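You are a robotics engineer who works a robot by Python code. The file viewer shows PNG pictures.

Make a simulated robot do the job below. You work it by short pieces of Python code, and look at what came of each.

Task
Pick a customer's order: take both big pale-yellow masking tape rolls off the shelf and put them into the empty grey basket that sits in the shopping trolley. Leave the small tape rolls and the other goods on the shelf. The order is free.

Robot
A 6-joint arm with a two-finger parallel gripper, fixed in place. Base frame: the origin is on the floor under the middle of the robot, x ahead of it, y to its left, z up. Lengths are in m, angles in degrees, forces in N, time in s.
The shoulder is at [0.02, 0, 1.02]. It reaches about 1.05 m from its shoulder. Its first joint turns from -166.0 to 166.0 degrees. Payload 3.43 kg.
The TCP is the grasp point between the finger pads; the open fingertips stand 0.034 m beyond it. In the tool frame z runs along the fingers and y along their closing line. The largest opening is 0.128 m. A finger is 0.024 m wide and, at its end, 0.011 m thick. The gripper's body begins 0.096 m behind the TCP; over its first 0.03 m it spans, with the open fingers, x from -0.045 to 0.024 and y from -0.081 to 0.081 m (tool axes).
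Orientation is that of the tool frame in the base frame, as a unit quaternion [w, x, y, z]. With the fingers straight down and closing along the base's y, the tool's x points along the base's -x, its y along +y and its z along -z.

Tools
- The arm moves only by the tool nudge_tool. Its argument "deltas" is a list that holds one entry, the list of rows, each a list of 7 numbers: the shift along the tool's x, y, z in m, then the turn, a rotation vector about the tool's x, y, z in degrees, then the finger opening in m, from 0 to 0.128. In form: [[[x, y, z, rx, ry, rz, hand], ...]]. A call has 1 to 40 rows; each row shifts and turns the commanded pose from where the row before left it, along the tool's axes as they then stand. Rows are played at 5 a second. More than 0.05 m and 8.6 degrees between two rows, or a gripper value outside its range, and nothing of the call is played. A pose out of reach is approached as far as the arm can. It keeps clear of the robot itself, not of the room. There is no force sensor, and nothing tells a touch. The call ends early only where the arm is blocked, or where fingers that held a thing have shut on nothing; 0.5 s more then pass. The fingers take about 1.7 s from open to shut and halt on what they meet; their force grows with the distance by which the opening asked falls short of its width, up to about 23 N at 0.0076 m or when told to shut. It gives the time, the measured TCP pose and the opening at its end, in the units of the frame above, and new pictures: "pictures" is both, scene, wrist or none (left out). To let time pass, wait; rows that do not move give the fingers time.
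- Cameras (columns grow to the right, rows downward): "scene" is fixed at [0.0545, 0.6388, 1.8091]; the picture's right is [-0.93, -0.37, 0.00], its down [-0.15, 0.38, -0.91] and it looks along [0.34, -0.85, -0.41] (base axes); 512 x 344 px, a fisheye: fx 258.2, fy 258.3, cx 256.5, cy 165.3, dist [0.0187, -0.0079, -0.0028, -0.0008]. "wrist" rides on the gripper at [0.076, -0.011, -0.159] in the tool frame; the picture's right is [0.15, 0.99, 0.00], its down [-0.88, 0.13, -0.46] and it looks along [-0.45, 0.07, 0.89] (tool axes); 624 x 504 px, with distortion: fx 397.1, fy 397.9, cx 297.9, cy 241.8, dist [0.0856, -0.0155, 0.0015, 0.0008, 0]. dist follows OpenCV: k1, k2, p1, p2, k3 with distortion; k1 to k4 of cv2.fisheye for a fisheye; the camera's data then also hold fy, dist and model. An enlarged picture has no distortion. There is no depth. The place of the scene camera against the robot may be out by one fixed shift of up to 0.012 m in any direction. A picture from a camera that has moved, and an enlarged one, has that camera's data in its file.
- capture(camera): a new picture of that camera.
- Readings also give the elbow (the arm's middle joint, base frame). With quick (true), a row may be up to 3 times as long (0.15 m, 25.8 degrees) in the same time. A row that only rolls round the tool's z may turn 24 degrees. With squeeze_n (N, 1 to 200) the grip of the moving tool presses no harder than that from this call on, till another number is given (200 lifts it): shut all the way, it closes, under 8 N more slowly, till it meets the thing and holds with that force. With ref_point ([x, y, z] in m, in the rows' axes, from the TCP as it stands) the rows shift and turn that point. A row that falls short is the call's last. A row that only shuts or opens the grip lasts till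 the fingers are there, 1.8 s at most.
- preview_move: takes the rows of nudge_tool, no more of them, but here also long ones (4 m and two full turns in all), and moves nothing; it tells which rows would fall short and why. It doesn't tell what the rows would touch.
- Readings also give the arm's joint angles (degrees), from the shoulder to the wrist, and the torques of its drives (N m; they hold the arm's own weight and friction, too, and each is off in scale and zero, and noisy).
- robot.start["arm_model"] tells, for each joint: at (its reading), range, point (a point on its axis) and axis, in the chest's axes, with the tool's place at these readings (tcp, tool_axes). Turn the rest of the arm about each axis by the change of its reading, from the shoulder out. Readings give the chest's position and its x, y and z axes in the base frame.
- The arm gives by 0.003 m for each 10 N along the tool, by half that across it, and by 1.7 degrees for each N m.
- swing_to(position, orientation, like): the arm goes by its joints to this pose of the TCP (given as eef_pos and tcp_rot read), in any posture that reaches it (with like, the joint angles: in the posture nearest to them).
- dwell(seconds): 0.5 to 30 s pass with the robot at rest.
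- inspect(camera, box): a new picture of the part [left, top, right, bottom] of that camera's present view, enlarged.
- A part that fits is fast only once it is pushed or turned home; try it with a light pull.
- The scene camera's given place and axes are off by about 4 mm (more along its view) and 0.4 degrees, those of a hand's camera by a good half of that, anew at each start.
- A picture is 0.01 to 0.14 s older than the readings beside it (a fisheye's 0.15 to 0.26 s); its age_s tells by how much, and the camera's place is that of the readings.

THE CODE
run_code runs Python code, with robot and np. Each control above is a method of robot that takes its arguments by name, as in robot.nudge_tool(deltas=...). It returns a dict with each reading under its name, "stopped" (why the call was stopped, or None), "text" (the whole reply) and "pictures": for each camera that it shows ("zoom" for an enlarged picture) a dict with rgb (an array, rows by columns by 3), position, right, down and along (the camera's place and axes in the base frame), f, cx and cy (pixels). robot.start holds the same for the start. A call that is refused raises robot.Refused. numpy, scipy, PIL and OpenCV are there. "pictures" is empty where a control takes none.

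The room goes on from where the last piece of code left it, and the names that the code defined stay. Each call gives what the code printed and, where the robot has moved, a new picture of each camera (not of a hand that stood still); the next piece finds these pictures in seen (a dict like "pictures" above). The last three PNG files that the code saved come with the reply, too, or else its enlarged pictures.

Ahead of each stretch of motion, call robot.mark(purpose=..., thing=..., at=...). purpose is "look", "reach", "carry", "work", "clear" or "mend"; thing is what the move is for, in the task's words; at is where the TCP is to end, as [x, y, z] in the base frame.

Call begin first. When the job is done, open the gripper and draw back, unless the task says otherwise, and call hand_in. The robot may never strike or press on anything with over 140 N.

Request:
begin()

```text
The code runs in /workdir/runs/start0.
t: 0.0
eef_pos: [0.2798, 0.1788, 1.2818]
tcp_rot: [0.0, 0.001, 1.0, 0.0]
gripper_width: 0.1279
joint angles: [-34.6, -15.8, 0.0, 94.1, 0.0, 101.6, 34.6]
joint torques: [-0.24, -6.71, -0.35, -8.85, 0.04, -0.05, -0.04]
elbow: [-0.0383, -0.0408, 1.4133]
chest position: [0.0002, 0.0003, 1.0185]
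chest axes: [[1.0, 0.0, -0.0001], [0.0, 1.0, 0.0], [0.0001, 0.0, 1.0]]
at 0 s; pictures: scene, wrist
```

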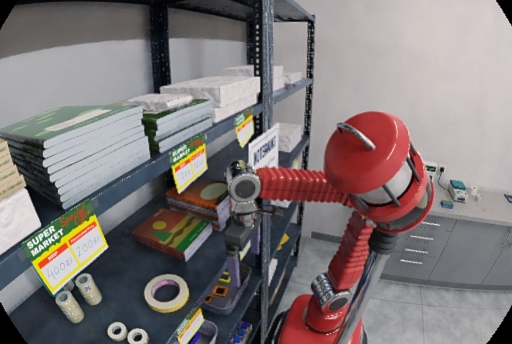

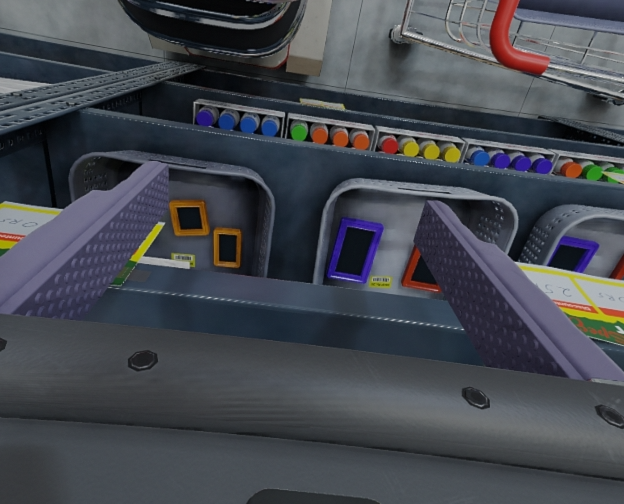

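```python
import numpy as np, cv2
from PIL import Image
s=robot.start
for k,v in s.items():
    if k not in('pictures',): print(k,v)
for c,p in s['pictures'].items():
    print(c,{k:v for k,v in p.items() if k!='rgb'})
    Image.fromarray(p['rgb']).resize((p['rgb'].shape[1]*3,p['rgb'].shape[0]*3),Image.LANCZOS).save(f'start_{c}.png')
```

```text
stopped None
text t: 0.0
eef_pos: [0.2798, 0.1788, 1.2818]
tcp_rot: [0.0, 0.001, 1.0, 0.0]
gripper_width: 0.1279
joint angles: [-34.6, -15.8, 0.0, 94.1, 0.0, 101.6, 34.6]
joint torques: [-0.24, -6.71, -0.35, -8.85, 0.04, -0.05, -0.04]
elbow: [-0.0383, -0.0408, 1.4133]
chest position: [0.0002, 0.0003, 1.0185]
chest axes: [[1.0, 0.0, -0.0001], [0.0, 1.0, 0.0], [0.0001, 0.0, 1.0]]
t 0.0
eef_pos [0.2798, 0.1788, 1.2818]
tcp_rot [0.0, 0.001, 1.0, 0.0]
gripper_width 0.1279
joint angles [-34.6, -15.8, 0.0, 94.1, 0.0, 101.6, 34.6]
joint torques [-0.24, -6.71, -0.35, -8.85, 0.04, -0.05, -0.04]
elbow [-0.0383, -0.0408, 1.4133]
chest position [0.0002, 0.0003, 1.0185]
chest axes [[1.0, 0.0, -0.0001], [0.0, 1.0, 0.0], [0.0001, 0.0, 1.0]]
arm_model {'at': [-34.6, -15.78, 0.0, 94.15, 0.0, 101.61, 34.62], 'range': [[-164.0, 164.0], [-84.0, 118.0], [0.0, 0.0], [2.0, 147.0], [-164.0, 164.0], [-115.0, 115.0], [-172.0, 172.0]], 'point': [[0.0199, 0.0, -0.1735], [0.0199, 0.0, 0.0015], [-0.0069, -0.0185, 0.1165], [-0.0376, -0.0397, 0.3957], [0.0593, 0.0272, 0.4609], [0.2795, 0.1791, 0.516], [0.2795, 0.1791, 0.446]], 'axis': [[0.0001, 0.0, -1.0], [-0.5678, 0.8231, 0.0], [0.0, 0.0, 0.0], [-0.5678, 0.8231, 0.0], [0.8062, 0.5562, 0.2018], [-0.5678, 0.8231, 0.0], [0.0005, 0.0003, -1.0]], 'slides': [False, False, False, False, False, False, False], 'tcp': [0.2796, 0.1792, 0.265], 'tool_axes': [[-1.0, 0.0004, -0.0005], [0.0004, 1.0, 0.0003], [0.0005, 0.0003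, -1.0]]}
scene {'position': array([0.0545, 0.6388, 1.8091]), 'right': array([-0.9293, -0.3694,  0.    ]), 'down': array([-0.1522,  0.383 , -0.9111]), 'along': array([ 0.3365, -0.8467, -0.4122]), 'f': 258.2, 'cx': 256.5, 'cy': 165.3, 'fy': 258.3, 'dist': array([ 0.0187, -0.0079, -0.0028, -0.0008]), 'model': 'fisheye', 'age_s': 0.225}
wrist {'position': array([0.2035, 0.1696, 1.4417]), 'right': array([-0.1455,  0.9894,  0.0015]), 'down': array([0.8805, 0.1287, 0.4564]), 'along': array([ 0.4513,  0.0676, -0.8898]), 'f': 397.1, 'cx': 297.9, 'cy': 241.8, 'fy': 397.9, 'dist': array([ 0.0856, -0.0155,  0.0015,  0.0008,  0.    ]), 'model': 'radial', 'age_s': 0.028}
at 0 s; pictures: start_scene.png, start_wrist.png
```

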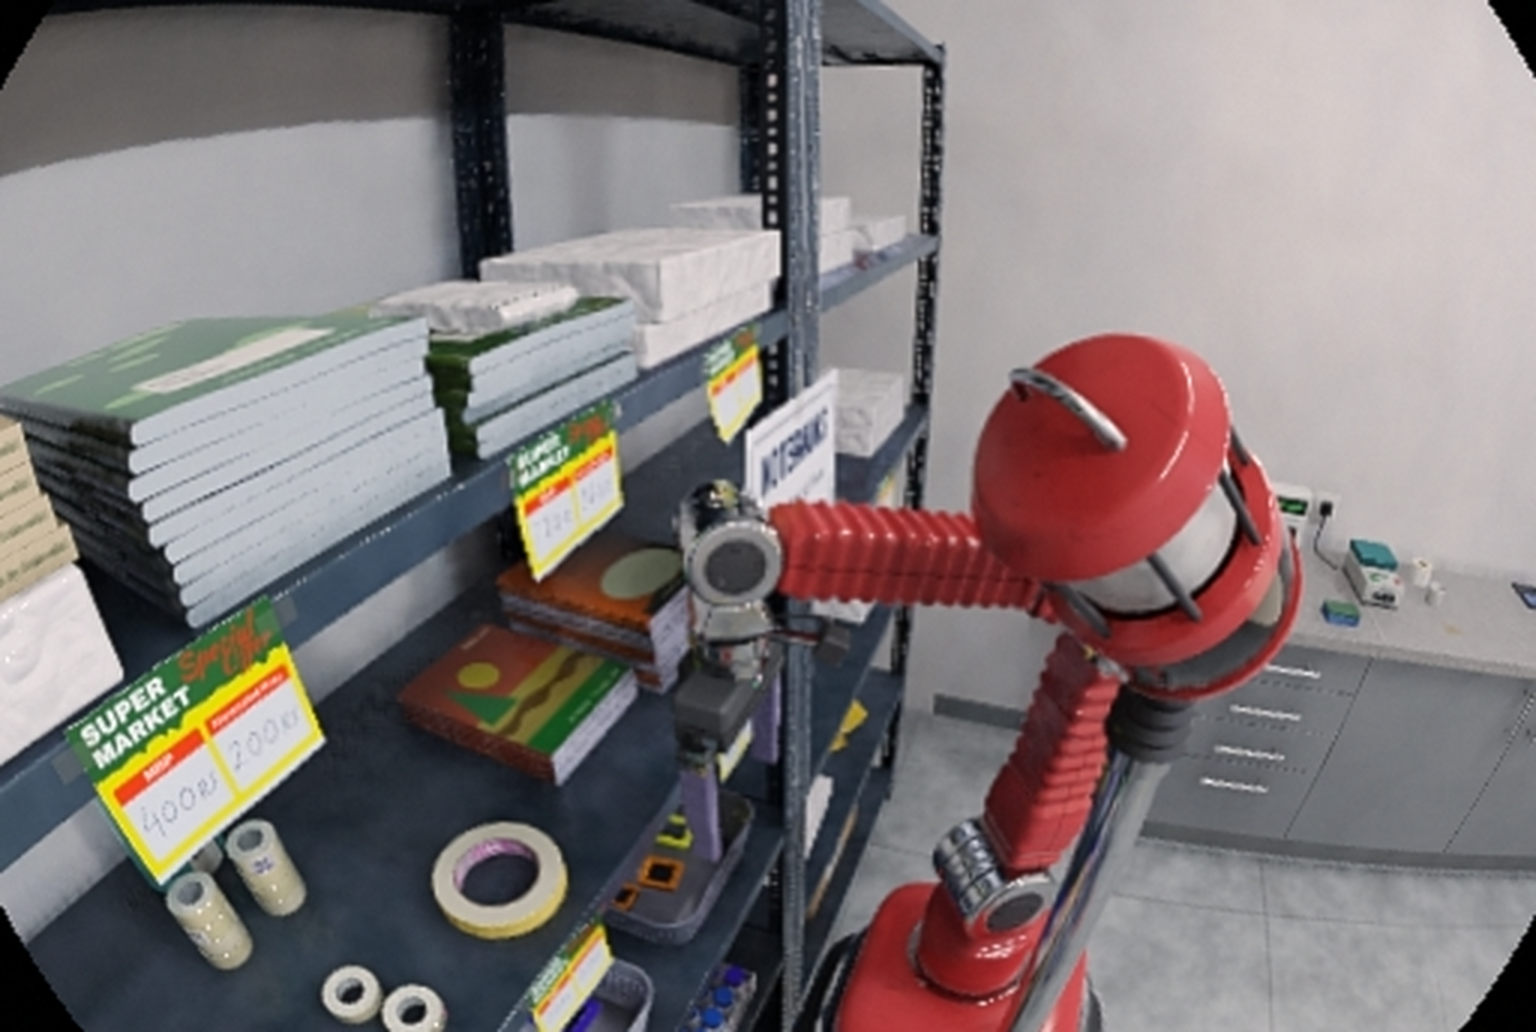

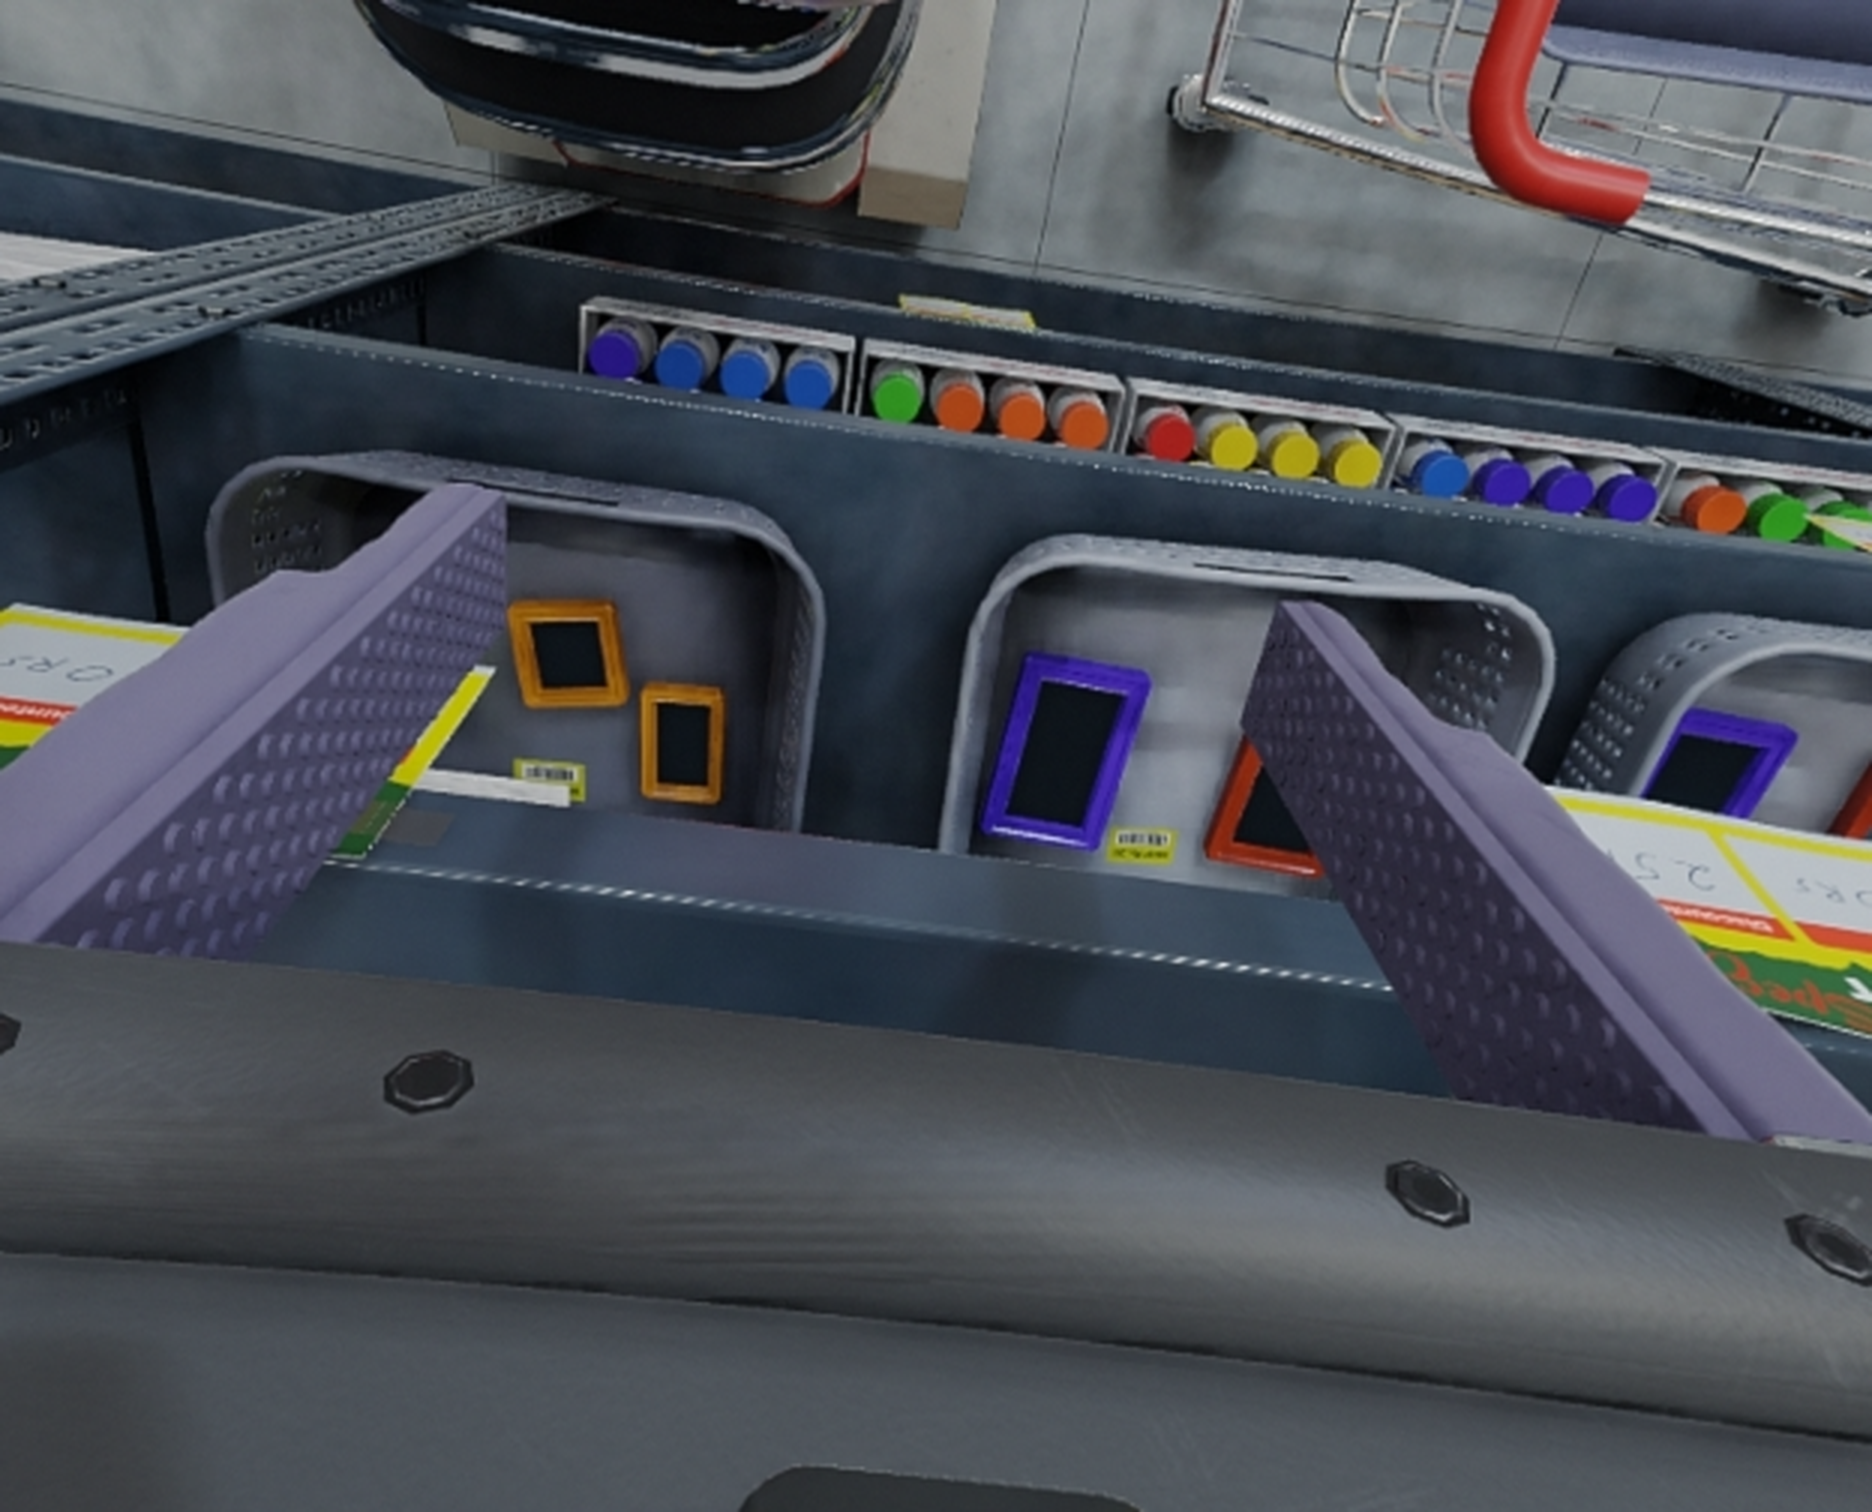

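```python
def zoom(cam,box,name):
    r=robot.inspect(camera=cam,box=box)
    p=r['pictures']['zoom']
    Image.fromarray(p['rgb']).save(name+'.png')
    print(name,p['rgb'].shape,{k:v for k,v in p.items() if k!='rgb'})
    return p
z1=zoom('scene',[125,255,215,325],'z1')
z2=zoom('scene',[20,240,170,344],'z2')
z3=zoom('scene',[180,130,340,300],'z3')
```

```text
z1 (512, 512, 3) {'position': array([0.0545, 0.6388, 1.8091]), 'right': array([-0.9293, -0.3694,  0.    ]), 'down': array([-0.1522,  0.383 , -0.9111]), 'along': array([ 0.3365, -0.8467, -0.4122]), 'f': 1068.9, 'cx': 692.3, 'cy': -359.3, 'age_s': 0.225}
z2 (512, 512, 3) {'position': array([0.0545, 0.6388, 1.8091]), 'right': array([-0.9293, -0.3694,  0.    ]), 'down': array([-0.1522,  0.383 , -0.9111]), 'along': array([ 0.3365, -0.8467, -0.4122]), 'f': 278.9, 'cx': 597.9, 'cy': -86.3, 'age_s': 0.225}
z3 (512, 512, 3) {'position': array([0.0545, 0.6388, 1.8091]), 'right': array([-0.9293, -0.3694,  0.    ]), 'down': array([-0.1522,  0.383 , -0.9111]), 'along': array([ 0.3365, -0.8467, -0.4122]), 'f': 695.1, 'cx': 244.3, 'cy': 98.7, 'age_s': 0.225}
at 0 s; pictures: z1.png, z2.png, z3.png
```

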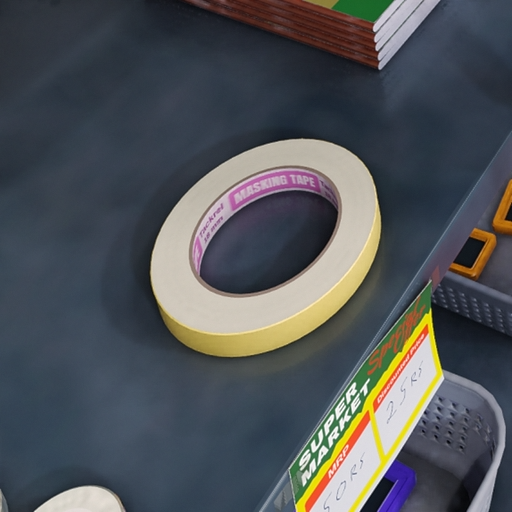

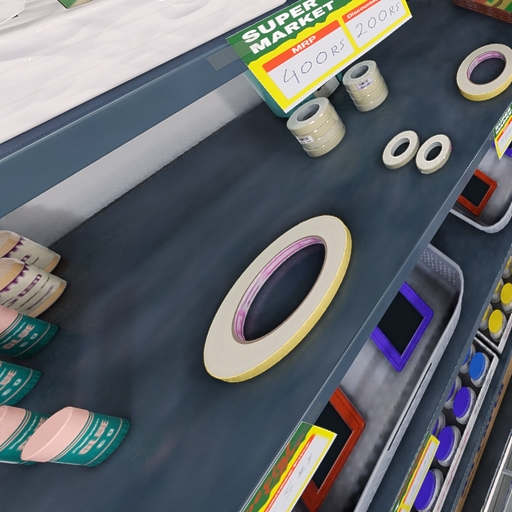

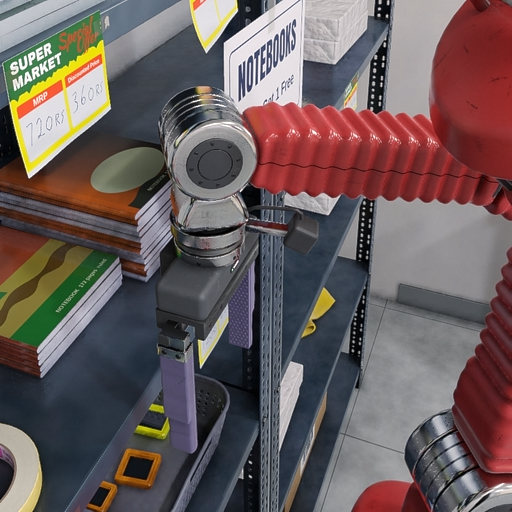

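```python
from scipy.spatial.transform import Rotation as Rot
def ray(p,u,v):
    f=p['f'];fy=p.get('fy',f)
    K=np.array([[f,0,p['cx']],[0,fy,p['cy']],[0,0,1.]])
    pt=np.array([[[u,v]]],float)
    m=p.get('model')
    if m=='fisheye': x,y=cv2.fisheye.undistortPoints(pt,K,np.array(p['dist']))[0,0]
    elif m=='radial': x,y=cv2.undistortPoints(pt,K,np.array(p['dist']))[0,0]
    else: x,y=(u-p['cx'])/f,(v-p['cy'])/fy
    d=x*np.array(p['right'])+y*np.array(p['down'])+np.array(p['along'])
    return np.array(p['position']),d/np.linalg.norm(d)
def hit(p,u,v,ax,val):
    o,d=ray(p,u,v); return o+d*(val-o[ax])/d[ax]
def proj(p,P):
    P=np.atleast_2d(P)-np.array(p['position'])
    Q=np.stack([P@p['right'],P@p['down'],P@p['along']],1)
    f=p['f'];fy=p.get('fy',f)
    K=np.array([[f,0,p['cx']],[0,fy,p['cy']],[0,0,1.]])
    m=p.get('model')
    if m=='fisheye': return cv2.fisheye.projectPoints(Q[None],np.zeros(3),np.zeros(3),K,np.array(p['dist']))[0][0]
    if m=='radial': return cv2.projectPoints(Q,np.zeros(3),np.zeros(3),K,np.array(p['dist']))[0][:,0]
    return np.stack([Q[:,0]/Q[:,2]*f+p['cx'],Q[:,1]/Q[:,2]*fy+p['cy']],1)
def tri(*obs):
    A=np.zeros((3,3));b=np.zeros(3);rs=[]
    for p,u,v in obs:
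        o,d=ray(p,u,v);M=np.eye(3)-np.outer(d,d);A+=M;b+=M@o;rs.append((o,M))
    X=np.linalg.solve(A,b)
    return X,[float(np.linalg.norm(M@(X-o))) for o,M in rs]
np.set_printoptions(precision=4,suppress=True)
S0=s['pictures']['scene'];W0=s['pictures']['wrist']
z4=zoom('scene',[150,290,240,344],'z4')
z5=zoom('wrist',[440,200,624,384],'z5')
z6=zoom('wrist',[380,0,624,160],'z6')
```

```text
z4 (512, 512, 3) {'position': array([0.0545, 0.6388, 1.8091]), 'right': array([-0.9293, -0.3694,  0.    ]), 'down': array([-0.1522,  0.383 , -0.9111]), 'along': array([ 0.3365, -0.8467, -0.4122]), 'f': 1119.2, 'cx': 589.2, 'cy': -530.7, 'age_s': 0.225}
z5 (503, 624, 3) {'position': array([0.2035, 0.1696, 1.4417]), 'right': array([-0.1455,  0.9894,  0.0015]), 'down': array([0.8805, 0.1287, 0.4564]), 'along': array([ 0.4513,  0.0676, -0.8898]), 'f': 1109.5, 'cx': -258.0, 'cy': 115.3, 'age_s': 0.028}
z6 (503, 624, 3) {'position': array([0.2035, 0.1696, 1.4417]), 'right': array([-0.1455,  0.9894,  0.0015]), 'down': array([0.8805, 0.1287, 0.4564]), 'along': array([ 0.4513,  0.0676, -0.8898]), 'f': 1073.5, 'cx': -215.3, 'cy': 674.1, 'age_s': 0.028}
at 0 s; pictures: z4.png, z5.png, z6.png
```

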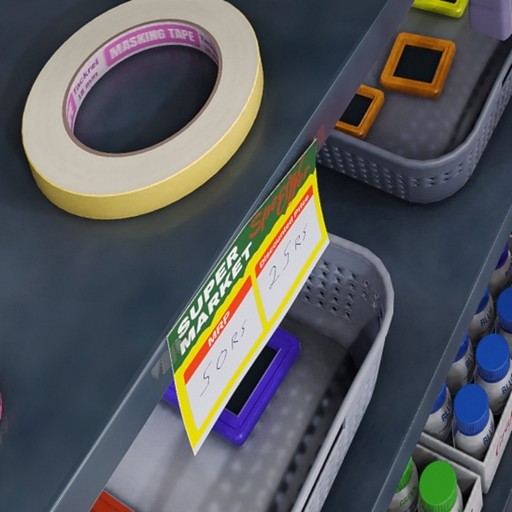

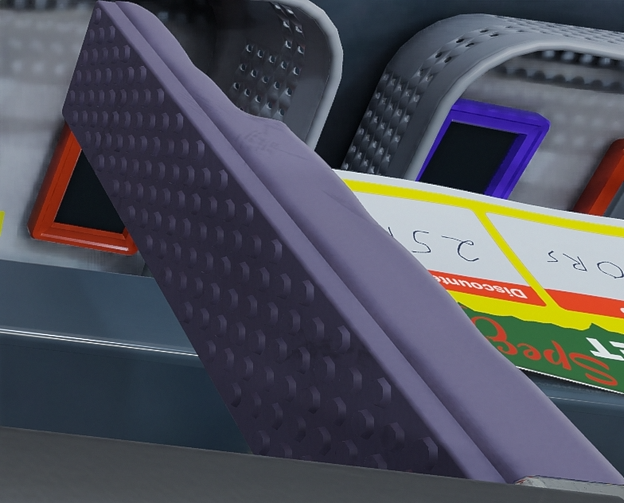

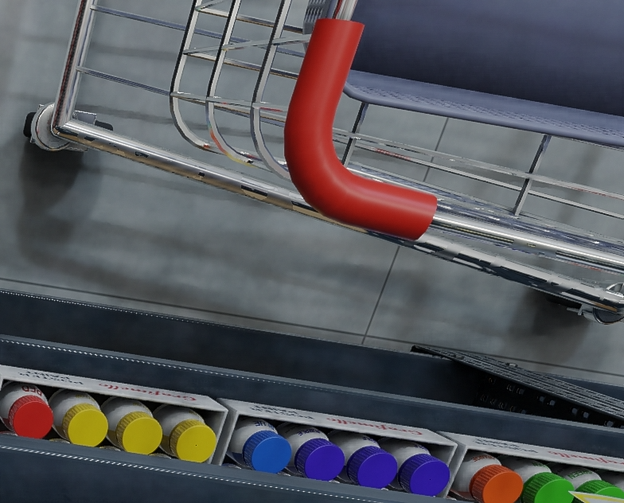

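```python
print('2',tri((z4,276,275),(z5,466,250)))
print('div bottom',tri((z4,271,327),(z5,476,206)))
print('div top',tri((z4,254,277),(z5,553,307)))
print('orange',tri((z4,418,63),(W0,568/3-.33,655/3-.33)))
print('purple corner',tri((z4,240,444),(z5,549,121)))
# shelf front top edge: intersect the two planes
def plane(p,a,b):
    o,d1=ray(p,*a);_,d2=ray(p,*b);n=np.cross(d1,d2);n/=np.linalg.norm(n);return n,n@o
def line2(pl1,pl2,ys):
    for y in ys:
        print(np.linalg.solve(np.array([pl1[0],pl2[0],[0,1,0]]),[pl1[1],pl2[1],y]))
pl1=plane(W0,(370/3,868/3),(1390/3,989/3))
pl2=plane(z4,(52,510),(390,0))
line2(pl1,pl2,[0,0.2,0.4,0.6])
z7=zoom('scene',[0,150,140,344],'z7')
z8=zoom('scene',[0,250,90,344],'z8')
z9=zoom('scene',[200,250,512,344],'z9')
```

```text
2 (array([0.3316, 0.3745, 1.2066]), [0.00222252192097337, 0.0022225219209734285])
div bottom (array([0.3281, 0.3874, 1.1876]), [0.002490768484547676, 0.0024907684845475943])
div top (array([0.3336, 0.3867, 1.2244]), [0.002805954695183044, 0.002805954695182799])
orange (array([0.4564, 0.048 , 0.9087]), [0.0016806978897133725, 0.0016806978897133146])
purple corner (array([0.3189, 0.4238, 1.1568]), [0.002652490169241573, 0.0026524901692416667])
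[0.3259 0.     1.2759]
[0.3263 0.2    1.2751]
[0.3267 0.4    1.2743]
[0.3271 0.6    1.2735]
z7 (512, 512, 3) {'position': array([0.0545, 0.6388, 1.8091]), 'right': array([-0.9293, -0.3694,  0.    ]), 'down': array([-0.1522,  0.383 , -0.9111]), 'along': array([ 0.3365, -0.8467, -0.4122]), 'f': 229.1, 'cx': 491.2, 'cy': 20.4, 'age_s': 0.225}
z8 (512, 512, 3) {'position': array([0.0545, 0.6388, 1.8091]), 'right': array([-0.9293, -0.3694,  0.    ]), 'down': array([-0.1522,  0.383 , -0.9111]), 'along': array([ 0.3365, -0.8467, -0.4122]), 'f': 292.9, 'cx': 627.9, 'cy': -116.3, 'age_s': 0.225}
z9 (512, 512, 3) {'position': array([0.0545, 0.6388, 1.8091]), 'right': array([-0.9293, -0.3694,  0.    ]), 'down': array([-0.1522,  0.383 , -0.9111]), 'along': array([ 0.3365, -0.8467, -0.4122]), 'f': 212.5, 'cx': 56.0, 'cy': 56.0, 'age_s': 0.225}
at 0 s; pictures: z7.png, z8.png, z9.png
```

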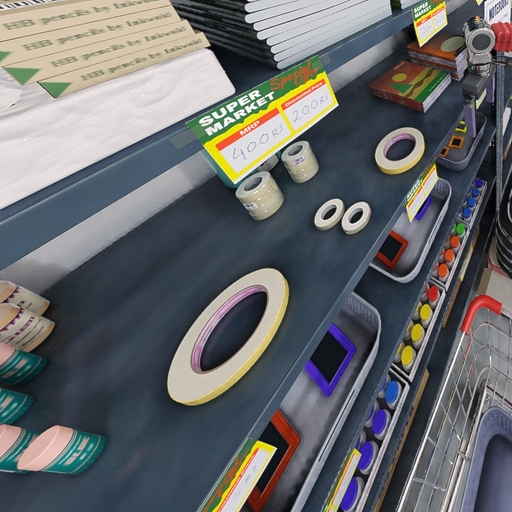

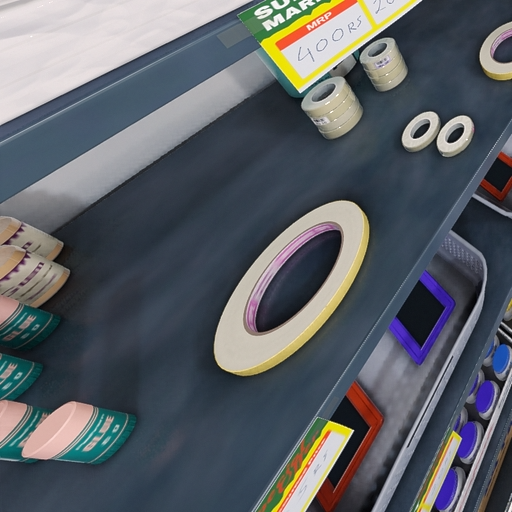

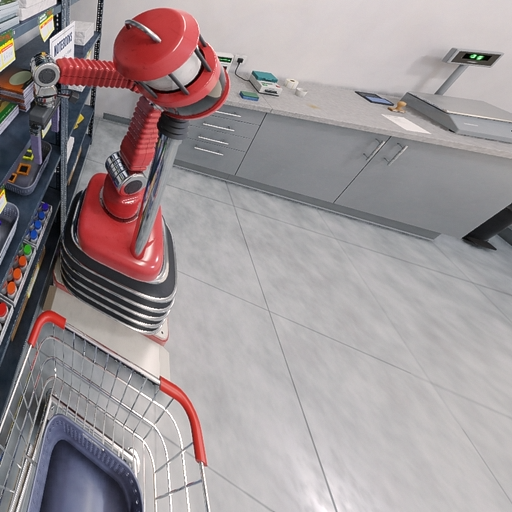

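```python
for z in (1.24,1.25,1.26):
    print(z,'edge W',hit(W0,370/3,868/3,2,z),hit(W0,1390/3,989/3,2,z),'edge S',hit(z4,52,510,2,z),hit(z4,390,0,2,z))
print('label corners',[hit(z4,*q,0,0.336) for q in [(167,337),(317,139)]],[hit(z4,*q,0,0.328) for q in [(195,454),(330,240)]])
print('upper label',[hit(z7,*q,0,0.336) for q in [(186,122),(320,55)]],[hit(z7,*q,0,0.328) for q in [(234,185),(339,104)]])
print('upper board',[hit(z7,*q,0,0.338) for q in [(0,226),(0,265),(180,122),(190,152)]])
print('roll1',[hit(z1,*q,2,1.268) for q in [(151,275),(377,205),(300,139),(230,334),(266,230)]])
print('roll2',[hit(z8,*q,2,1.268) for q in [(214,355),(364,225),(345,200),(235,371),(293,278)]])
za=zoom('scene',[100,300,512,344],'za')
zb=zoom('scene',[0,300,300,344],'zb')
zc=zoom('scene',[0,334,20,344],'zc')
```

```text
1.24 edge W [0.3523 0.0863 1.24  ] [0.3521 0.2971 1.24  ] edge S [0.3442 0.4972 1.24  ] [0.3442 0.2348 1.24  ]
1.25 edge W [0.3449 0.0905 1.25  ] [0.3447 0.2908 1.25  ] edge S [0.3391 0.4997 1.25  ] [0.3391 0.2419 1.25  ]
1.26 edge W [0.3376 0.0946 1.26  ] [0.3374 0.2845 1.26  ] edge S [0.334  0.5022 1.26  ] [0.334 0.249 1.26 ]
label corners [array([0.336 , 0.4358, 1.2558]), array([0.336 , 0.3237, 1.2374])] [array([0.328 , 0.4429, 1.1826]), array([0.328 , 0.3344, 1.1729])]
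upper label [array([0.336 , 0.6043, 1.6566]), array([0.336 , 0.4956, 1.6556])] [array([0.328 , 0.605 , 1.5794]), array([0.328 , 0.4983, 1.5824])]
upper board [array([0.338 , 0.6762, 1.6501]), array([0.338 , 0.6852, 1.6279]), array([0.338 , 0.6064, 1.658 ]), array([0.338 , 0.6116, 1.6288])]
roll1 [array([0.4615, 0.3933, 1.268 ]), array([0.3757, 0.3144, 1.268 ]), array([0.4467, 0.2945, 1.268 ]), array([0.3996, 0.4023, 1.268 ]), array([0.4232, 0.3499, 1.268 ])]
roll2 [array([0.4592, 0.7228, 1.268 ]), array([0.4203, 0.614 , 1.268 ]), array([0.4691, 0.6092, 1.268 ]), array([0.4277, 0.7191, 1.268 ]), array([0.4488, 0.6689, 1.268 ])]
za (512, 512, 3) {'position': array([0.0545, 0.6388, 1.8091]), 'right': array([-0.9293, -0.3694,  0.    ]), 'down': array([-0.1522,  0.383 , -0.9111]), 'along': array([ 0.3365, -0.8467, -0.4122]), 'f': 170.9, 'cx': 145.3, 'cy': 145.3, 'age_s': 0.225}
zb (512, 512, 3) {'position': array([0.0545, 0.6388, 1.8091]), 'right': array([-0.9293, -0.3694,  0.    ]), 'down': array([-0.1522,  0.383 , -0.9111]), 'along': array([ 0.3365, -0.8467, -0.4122]), 'f': 218.1, 'cx': 467.7, 'cy': 43.9, 'age_s': 0.225}
Traceback (most recent call last):
  File "code5", line 11, in <module>
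    zc=zoom('scene',[0,334,20,344],'zc')
  File "code2", line 3, in zoom
    r=robot.inspect(camera=cam,box=box)
Refused: the op, or a key or number that it needs
at 0 s; pictures: za.png, zb.png
```

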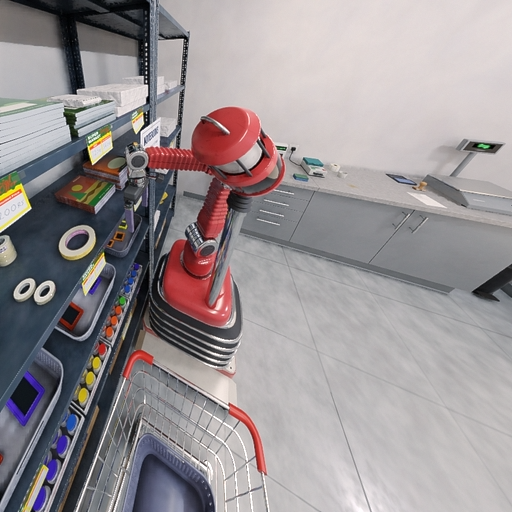

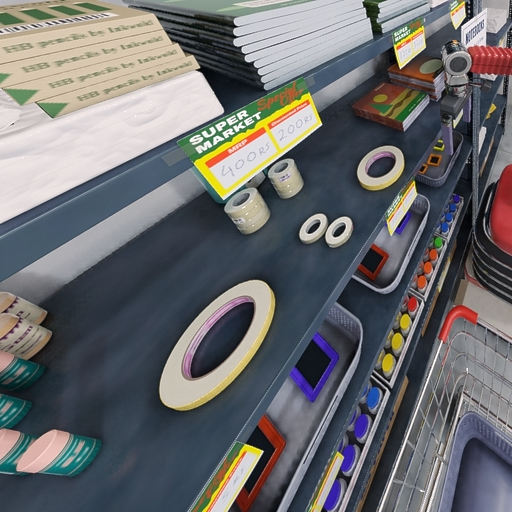

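```python
def crop(p,box,name,k=4):
    im=Image.fromarray(p['rgb']).crop(box);im.resize((im.width*k,im.height*k),Image.BICUBIC).save(name+'.png')
print('bumper y end',tri((z6,430,218),(z9,33,343)))
print('bumper x end',tri((z6,338,20),(z9,64,322)))
crop(z9,(0,280,240,512),'c1',5)
crop(za,(70,330,290,512),'c2',5)
crop(zb,(380,290,512,512),'c3',5)
```

```text
bumper y end (array([0.1913, 0.478 , 0.8889]), [0.007170747331608274, 0.007170747331608357])
bumper x end (array([0.1235, 0.4106, 0.8765]), [0.0024875780471388907, 0.0024875780471389206])
at 0 s; pictures: c1.png, c2.png, c3.png
```

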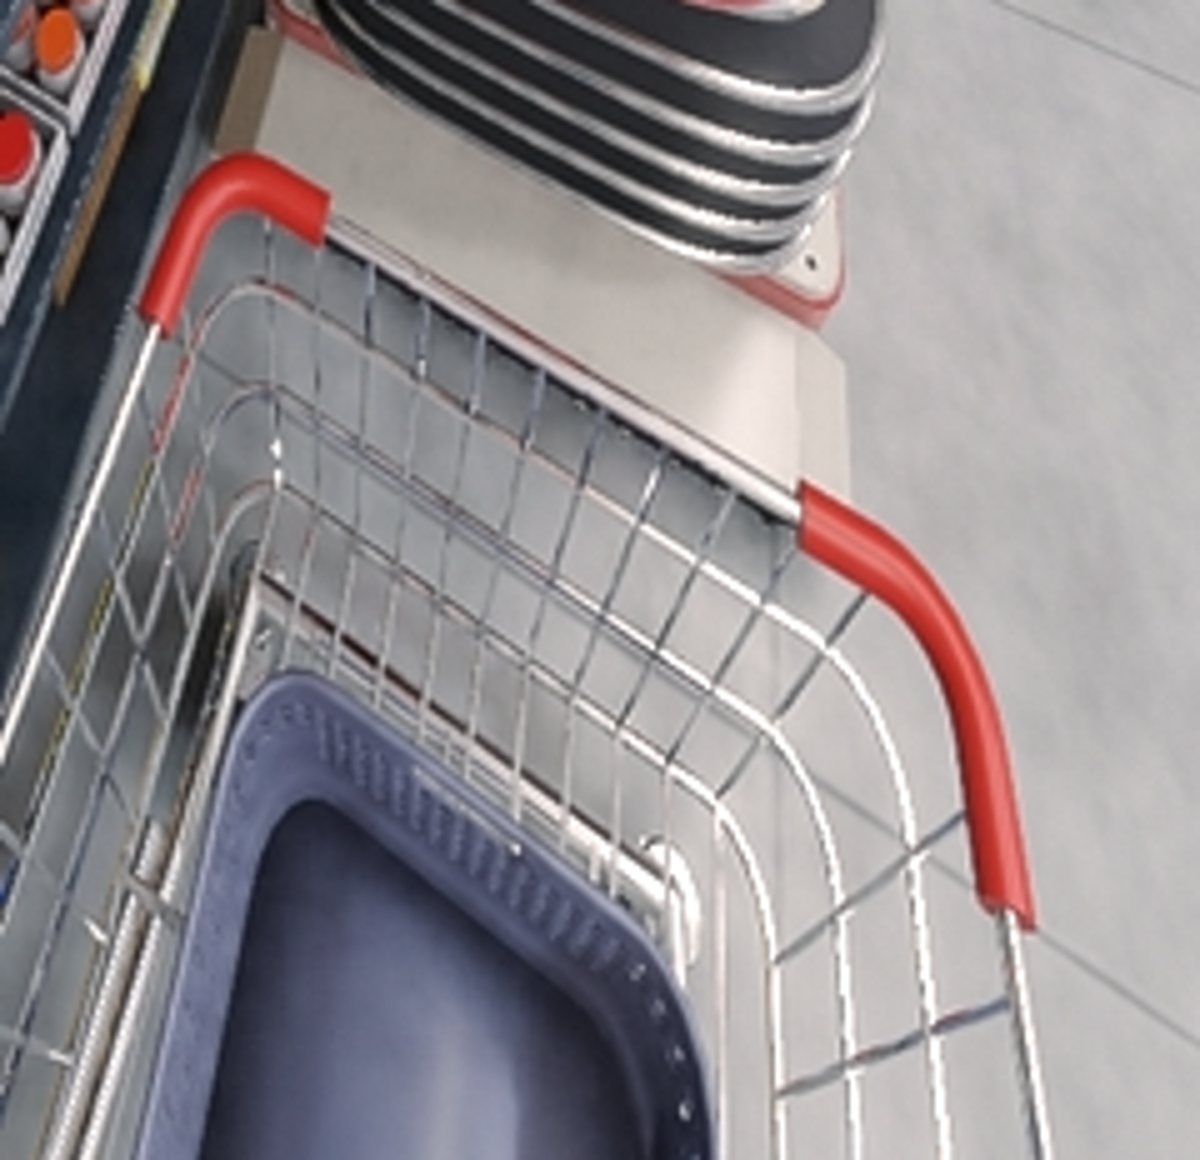

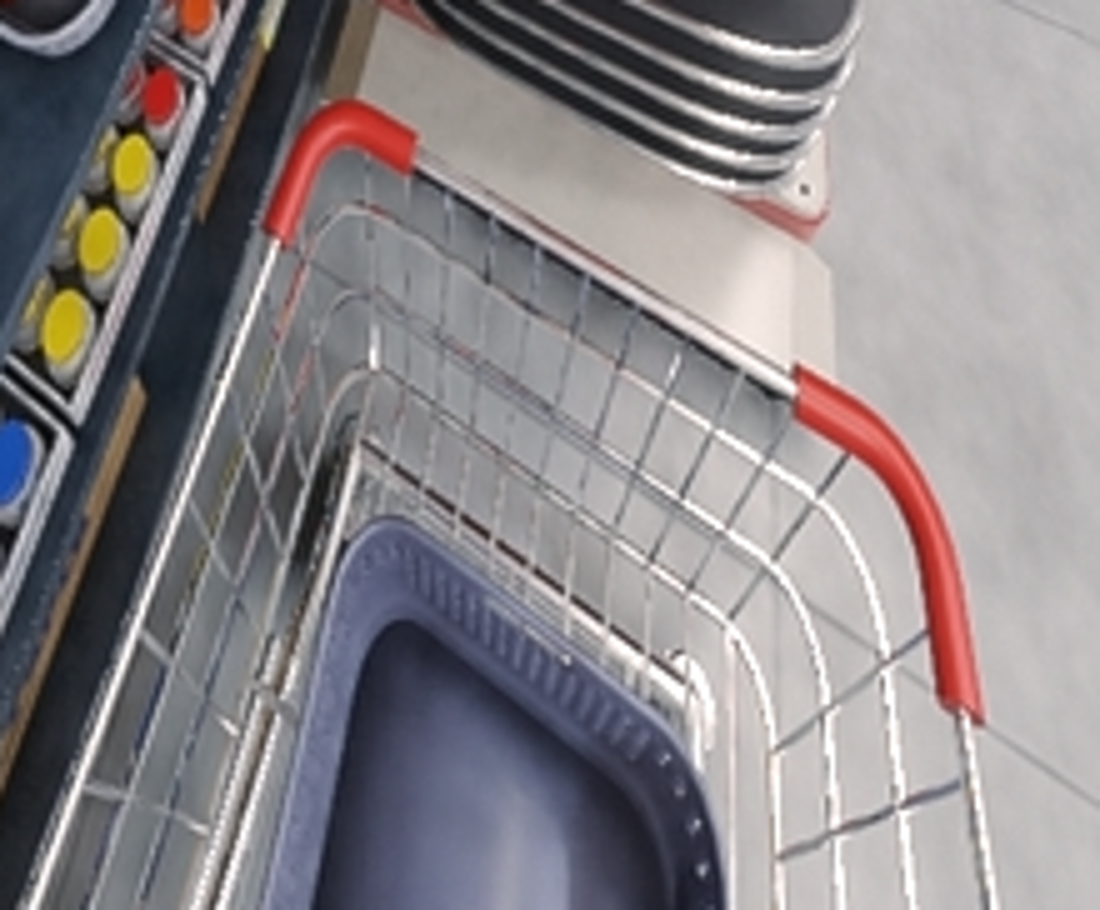

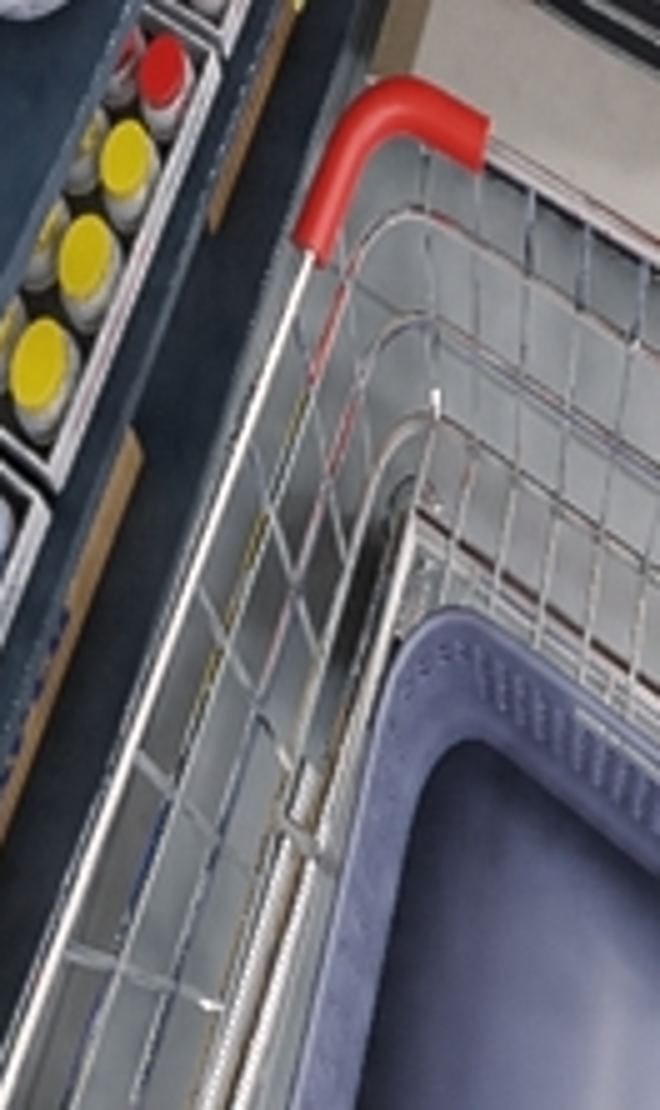

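```python
from scipy.optimize import least_squares
from scipy import ndimage as ndi
def topmask(p,seed):
    a=p['rgb'].astype(float)
    m=(a[...,0]>140)&(a[...,1]>140)&(a[...,2]>0.80*a[...,0])&(a[...,1]>0.93*a[...,0])&(a[...,2]<0.97*a[...,0])
    m=ndi.binary_opening(m,iterations=1)
    l,n=ndi.label(m);return l==l[seed[1],seed[0]]
def circfit(P):
    c=P.mean(0)
    r=least_squares(lambda q:np.hypot(P[:,0]-q[0],P[:,1]-q[1])-q[2],[c[0],c[1],0.05],loss='soft_l1',f_scale=0.0005)
    return r.x,np.std(r.fun)
for nm,p,seed in (('r1',z1,(175,270)),('r2',z8,(232,345))):
    m=topmask(p,seed)
    cs,h=cv2.findContours(m.astype(np.uint8),cv2.RETR_CCOMP,cv2.CHAIN_APPROX_NONE)
    cs=sorted(cs,key=len)[::-1][:2]
    im=p['rgb'].copy();cv2.drawContours(im,cs,-1,(255,0,0),1);Image.fromarray(im).resize((1024,1024)).save(nm+'.png')
    for c in cs:
        P=np.array([hit(p,u,v,2,1.268) for u,v in c[:,0]])
        print(nm,circfit(P))
print('small',[hit(z8,*q,2,1.262) for q in [(421,130),(456,134)]],[hit(z8,*q,2,1.25) for q in [(340,122),(390,75),(100,440)]])
for z in (0.6,0.65,0.7):
    print(z,[hit(z9,u/5,280+v/5,2,z) for u,v in [(140,1150),(240,720),(320,672),(620,905),(718,1150)]],[hit(z6,*q,2,z) for q in [(345,92),(400,108),(620,144)]])
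print('rim',[hit(z9,u/5,280+v/5,2,0.88) for u,v in [(155,325),(0,750),(325,220),(800,515),(1010,915),(1045,1150)]])
```

```text
r1 (array([0.4244, 0.3483, 0.058 ]), np.float64(0.00025668544194244064))
r1 (array([0.4243, 0.3483, 0.0403]), np.float64(0.0002098714300800325))
r2 (array([0.4507, 0.6651, 0.0574]), np.float64(0.00041870767929544676))
r2 (array([0.4504, 0.6649, 0.0402]), np.float64(0.0003012340819987974))
small [array([0.4561, 0.5164, 1.262 ]), array([0.3999, 0.4998, 1.262 ])] [array([0.6003, 0.5554, 1.25  ]), array([0.6051, 0.4742, 1.25  ]), array([0.5039, 0.7814, 1.25  ])]
0.6 [array([0.1231, 0.6492, 0.6   ]), array([0.1201, 0.5358, 0.6   ]), array([0.0823, 0.5056, 0.6   ]), array([-0.0867,  0.5066,  0.6   ]), array([-0.1361,  0.5462,  0.6   ])] [array([0.1279, 0.5504, 0.6   ]), array([0.1317, 0.592 , 0.6   ]), array([0.1304, 0.7543, 0.6   ])]
0.65 [array([0.1202, 0.6487, 0.65  ]), array([0.1174, 0.5401, 0.65  ]), array([0.0812, 0.5111, 0.65  ]), array([-0.0809,  0.5121,  0.65  ]), array([-0.1282,  0.55  ,  0.65  ])] [array([0.1324, 0.5278, 0.65  ]), array([0.1359, 0.5669, 0.65  ]), array([0.1348, 0.7196, 0.65  ])]
0.7 [array([0.1174, 0.6483, 0.7   ]), array([0.1146, 0.5443, 0.7   ]), array([0.08  , 0.5166, 0.7   ]), array([-0.075 ,  0.5175,  0.7   ]), array([-0.1203,  0.5538,  0.7   ])] [array([0.1369, 0.5052, 0.7   ]), array([0.1402, 0.5418, 0.7   ]), array([0.1391, 0.6849, 0.7   ])]
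rim [array([0.1889, 0.4799, 0.88  ]), array([0.199 , 0.6041, 0.88  ]), array([0.1171, 0.4131, 0.88  ]), array([-0.126 ,  0.4144,  0.88  ]), array([-0.2011,  0.4808,  0.88  ]), array([-0.2046,  0.5228,  0.88  ])]
at 0 s; pictures: r1.png, r2.png
```

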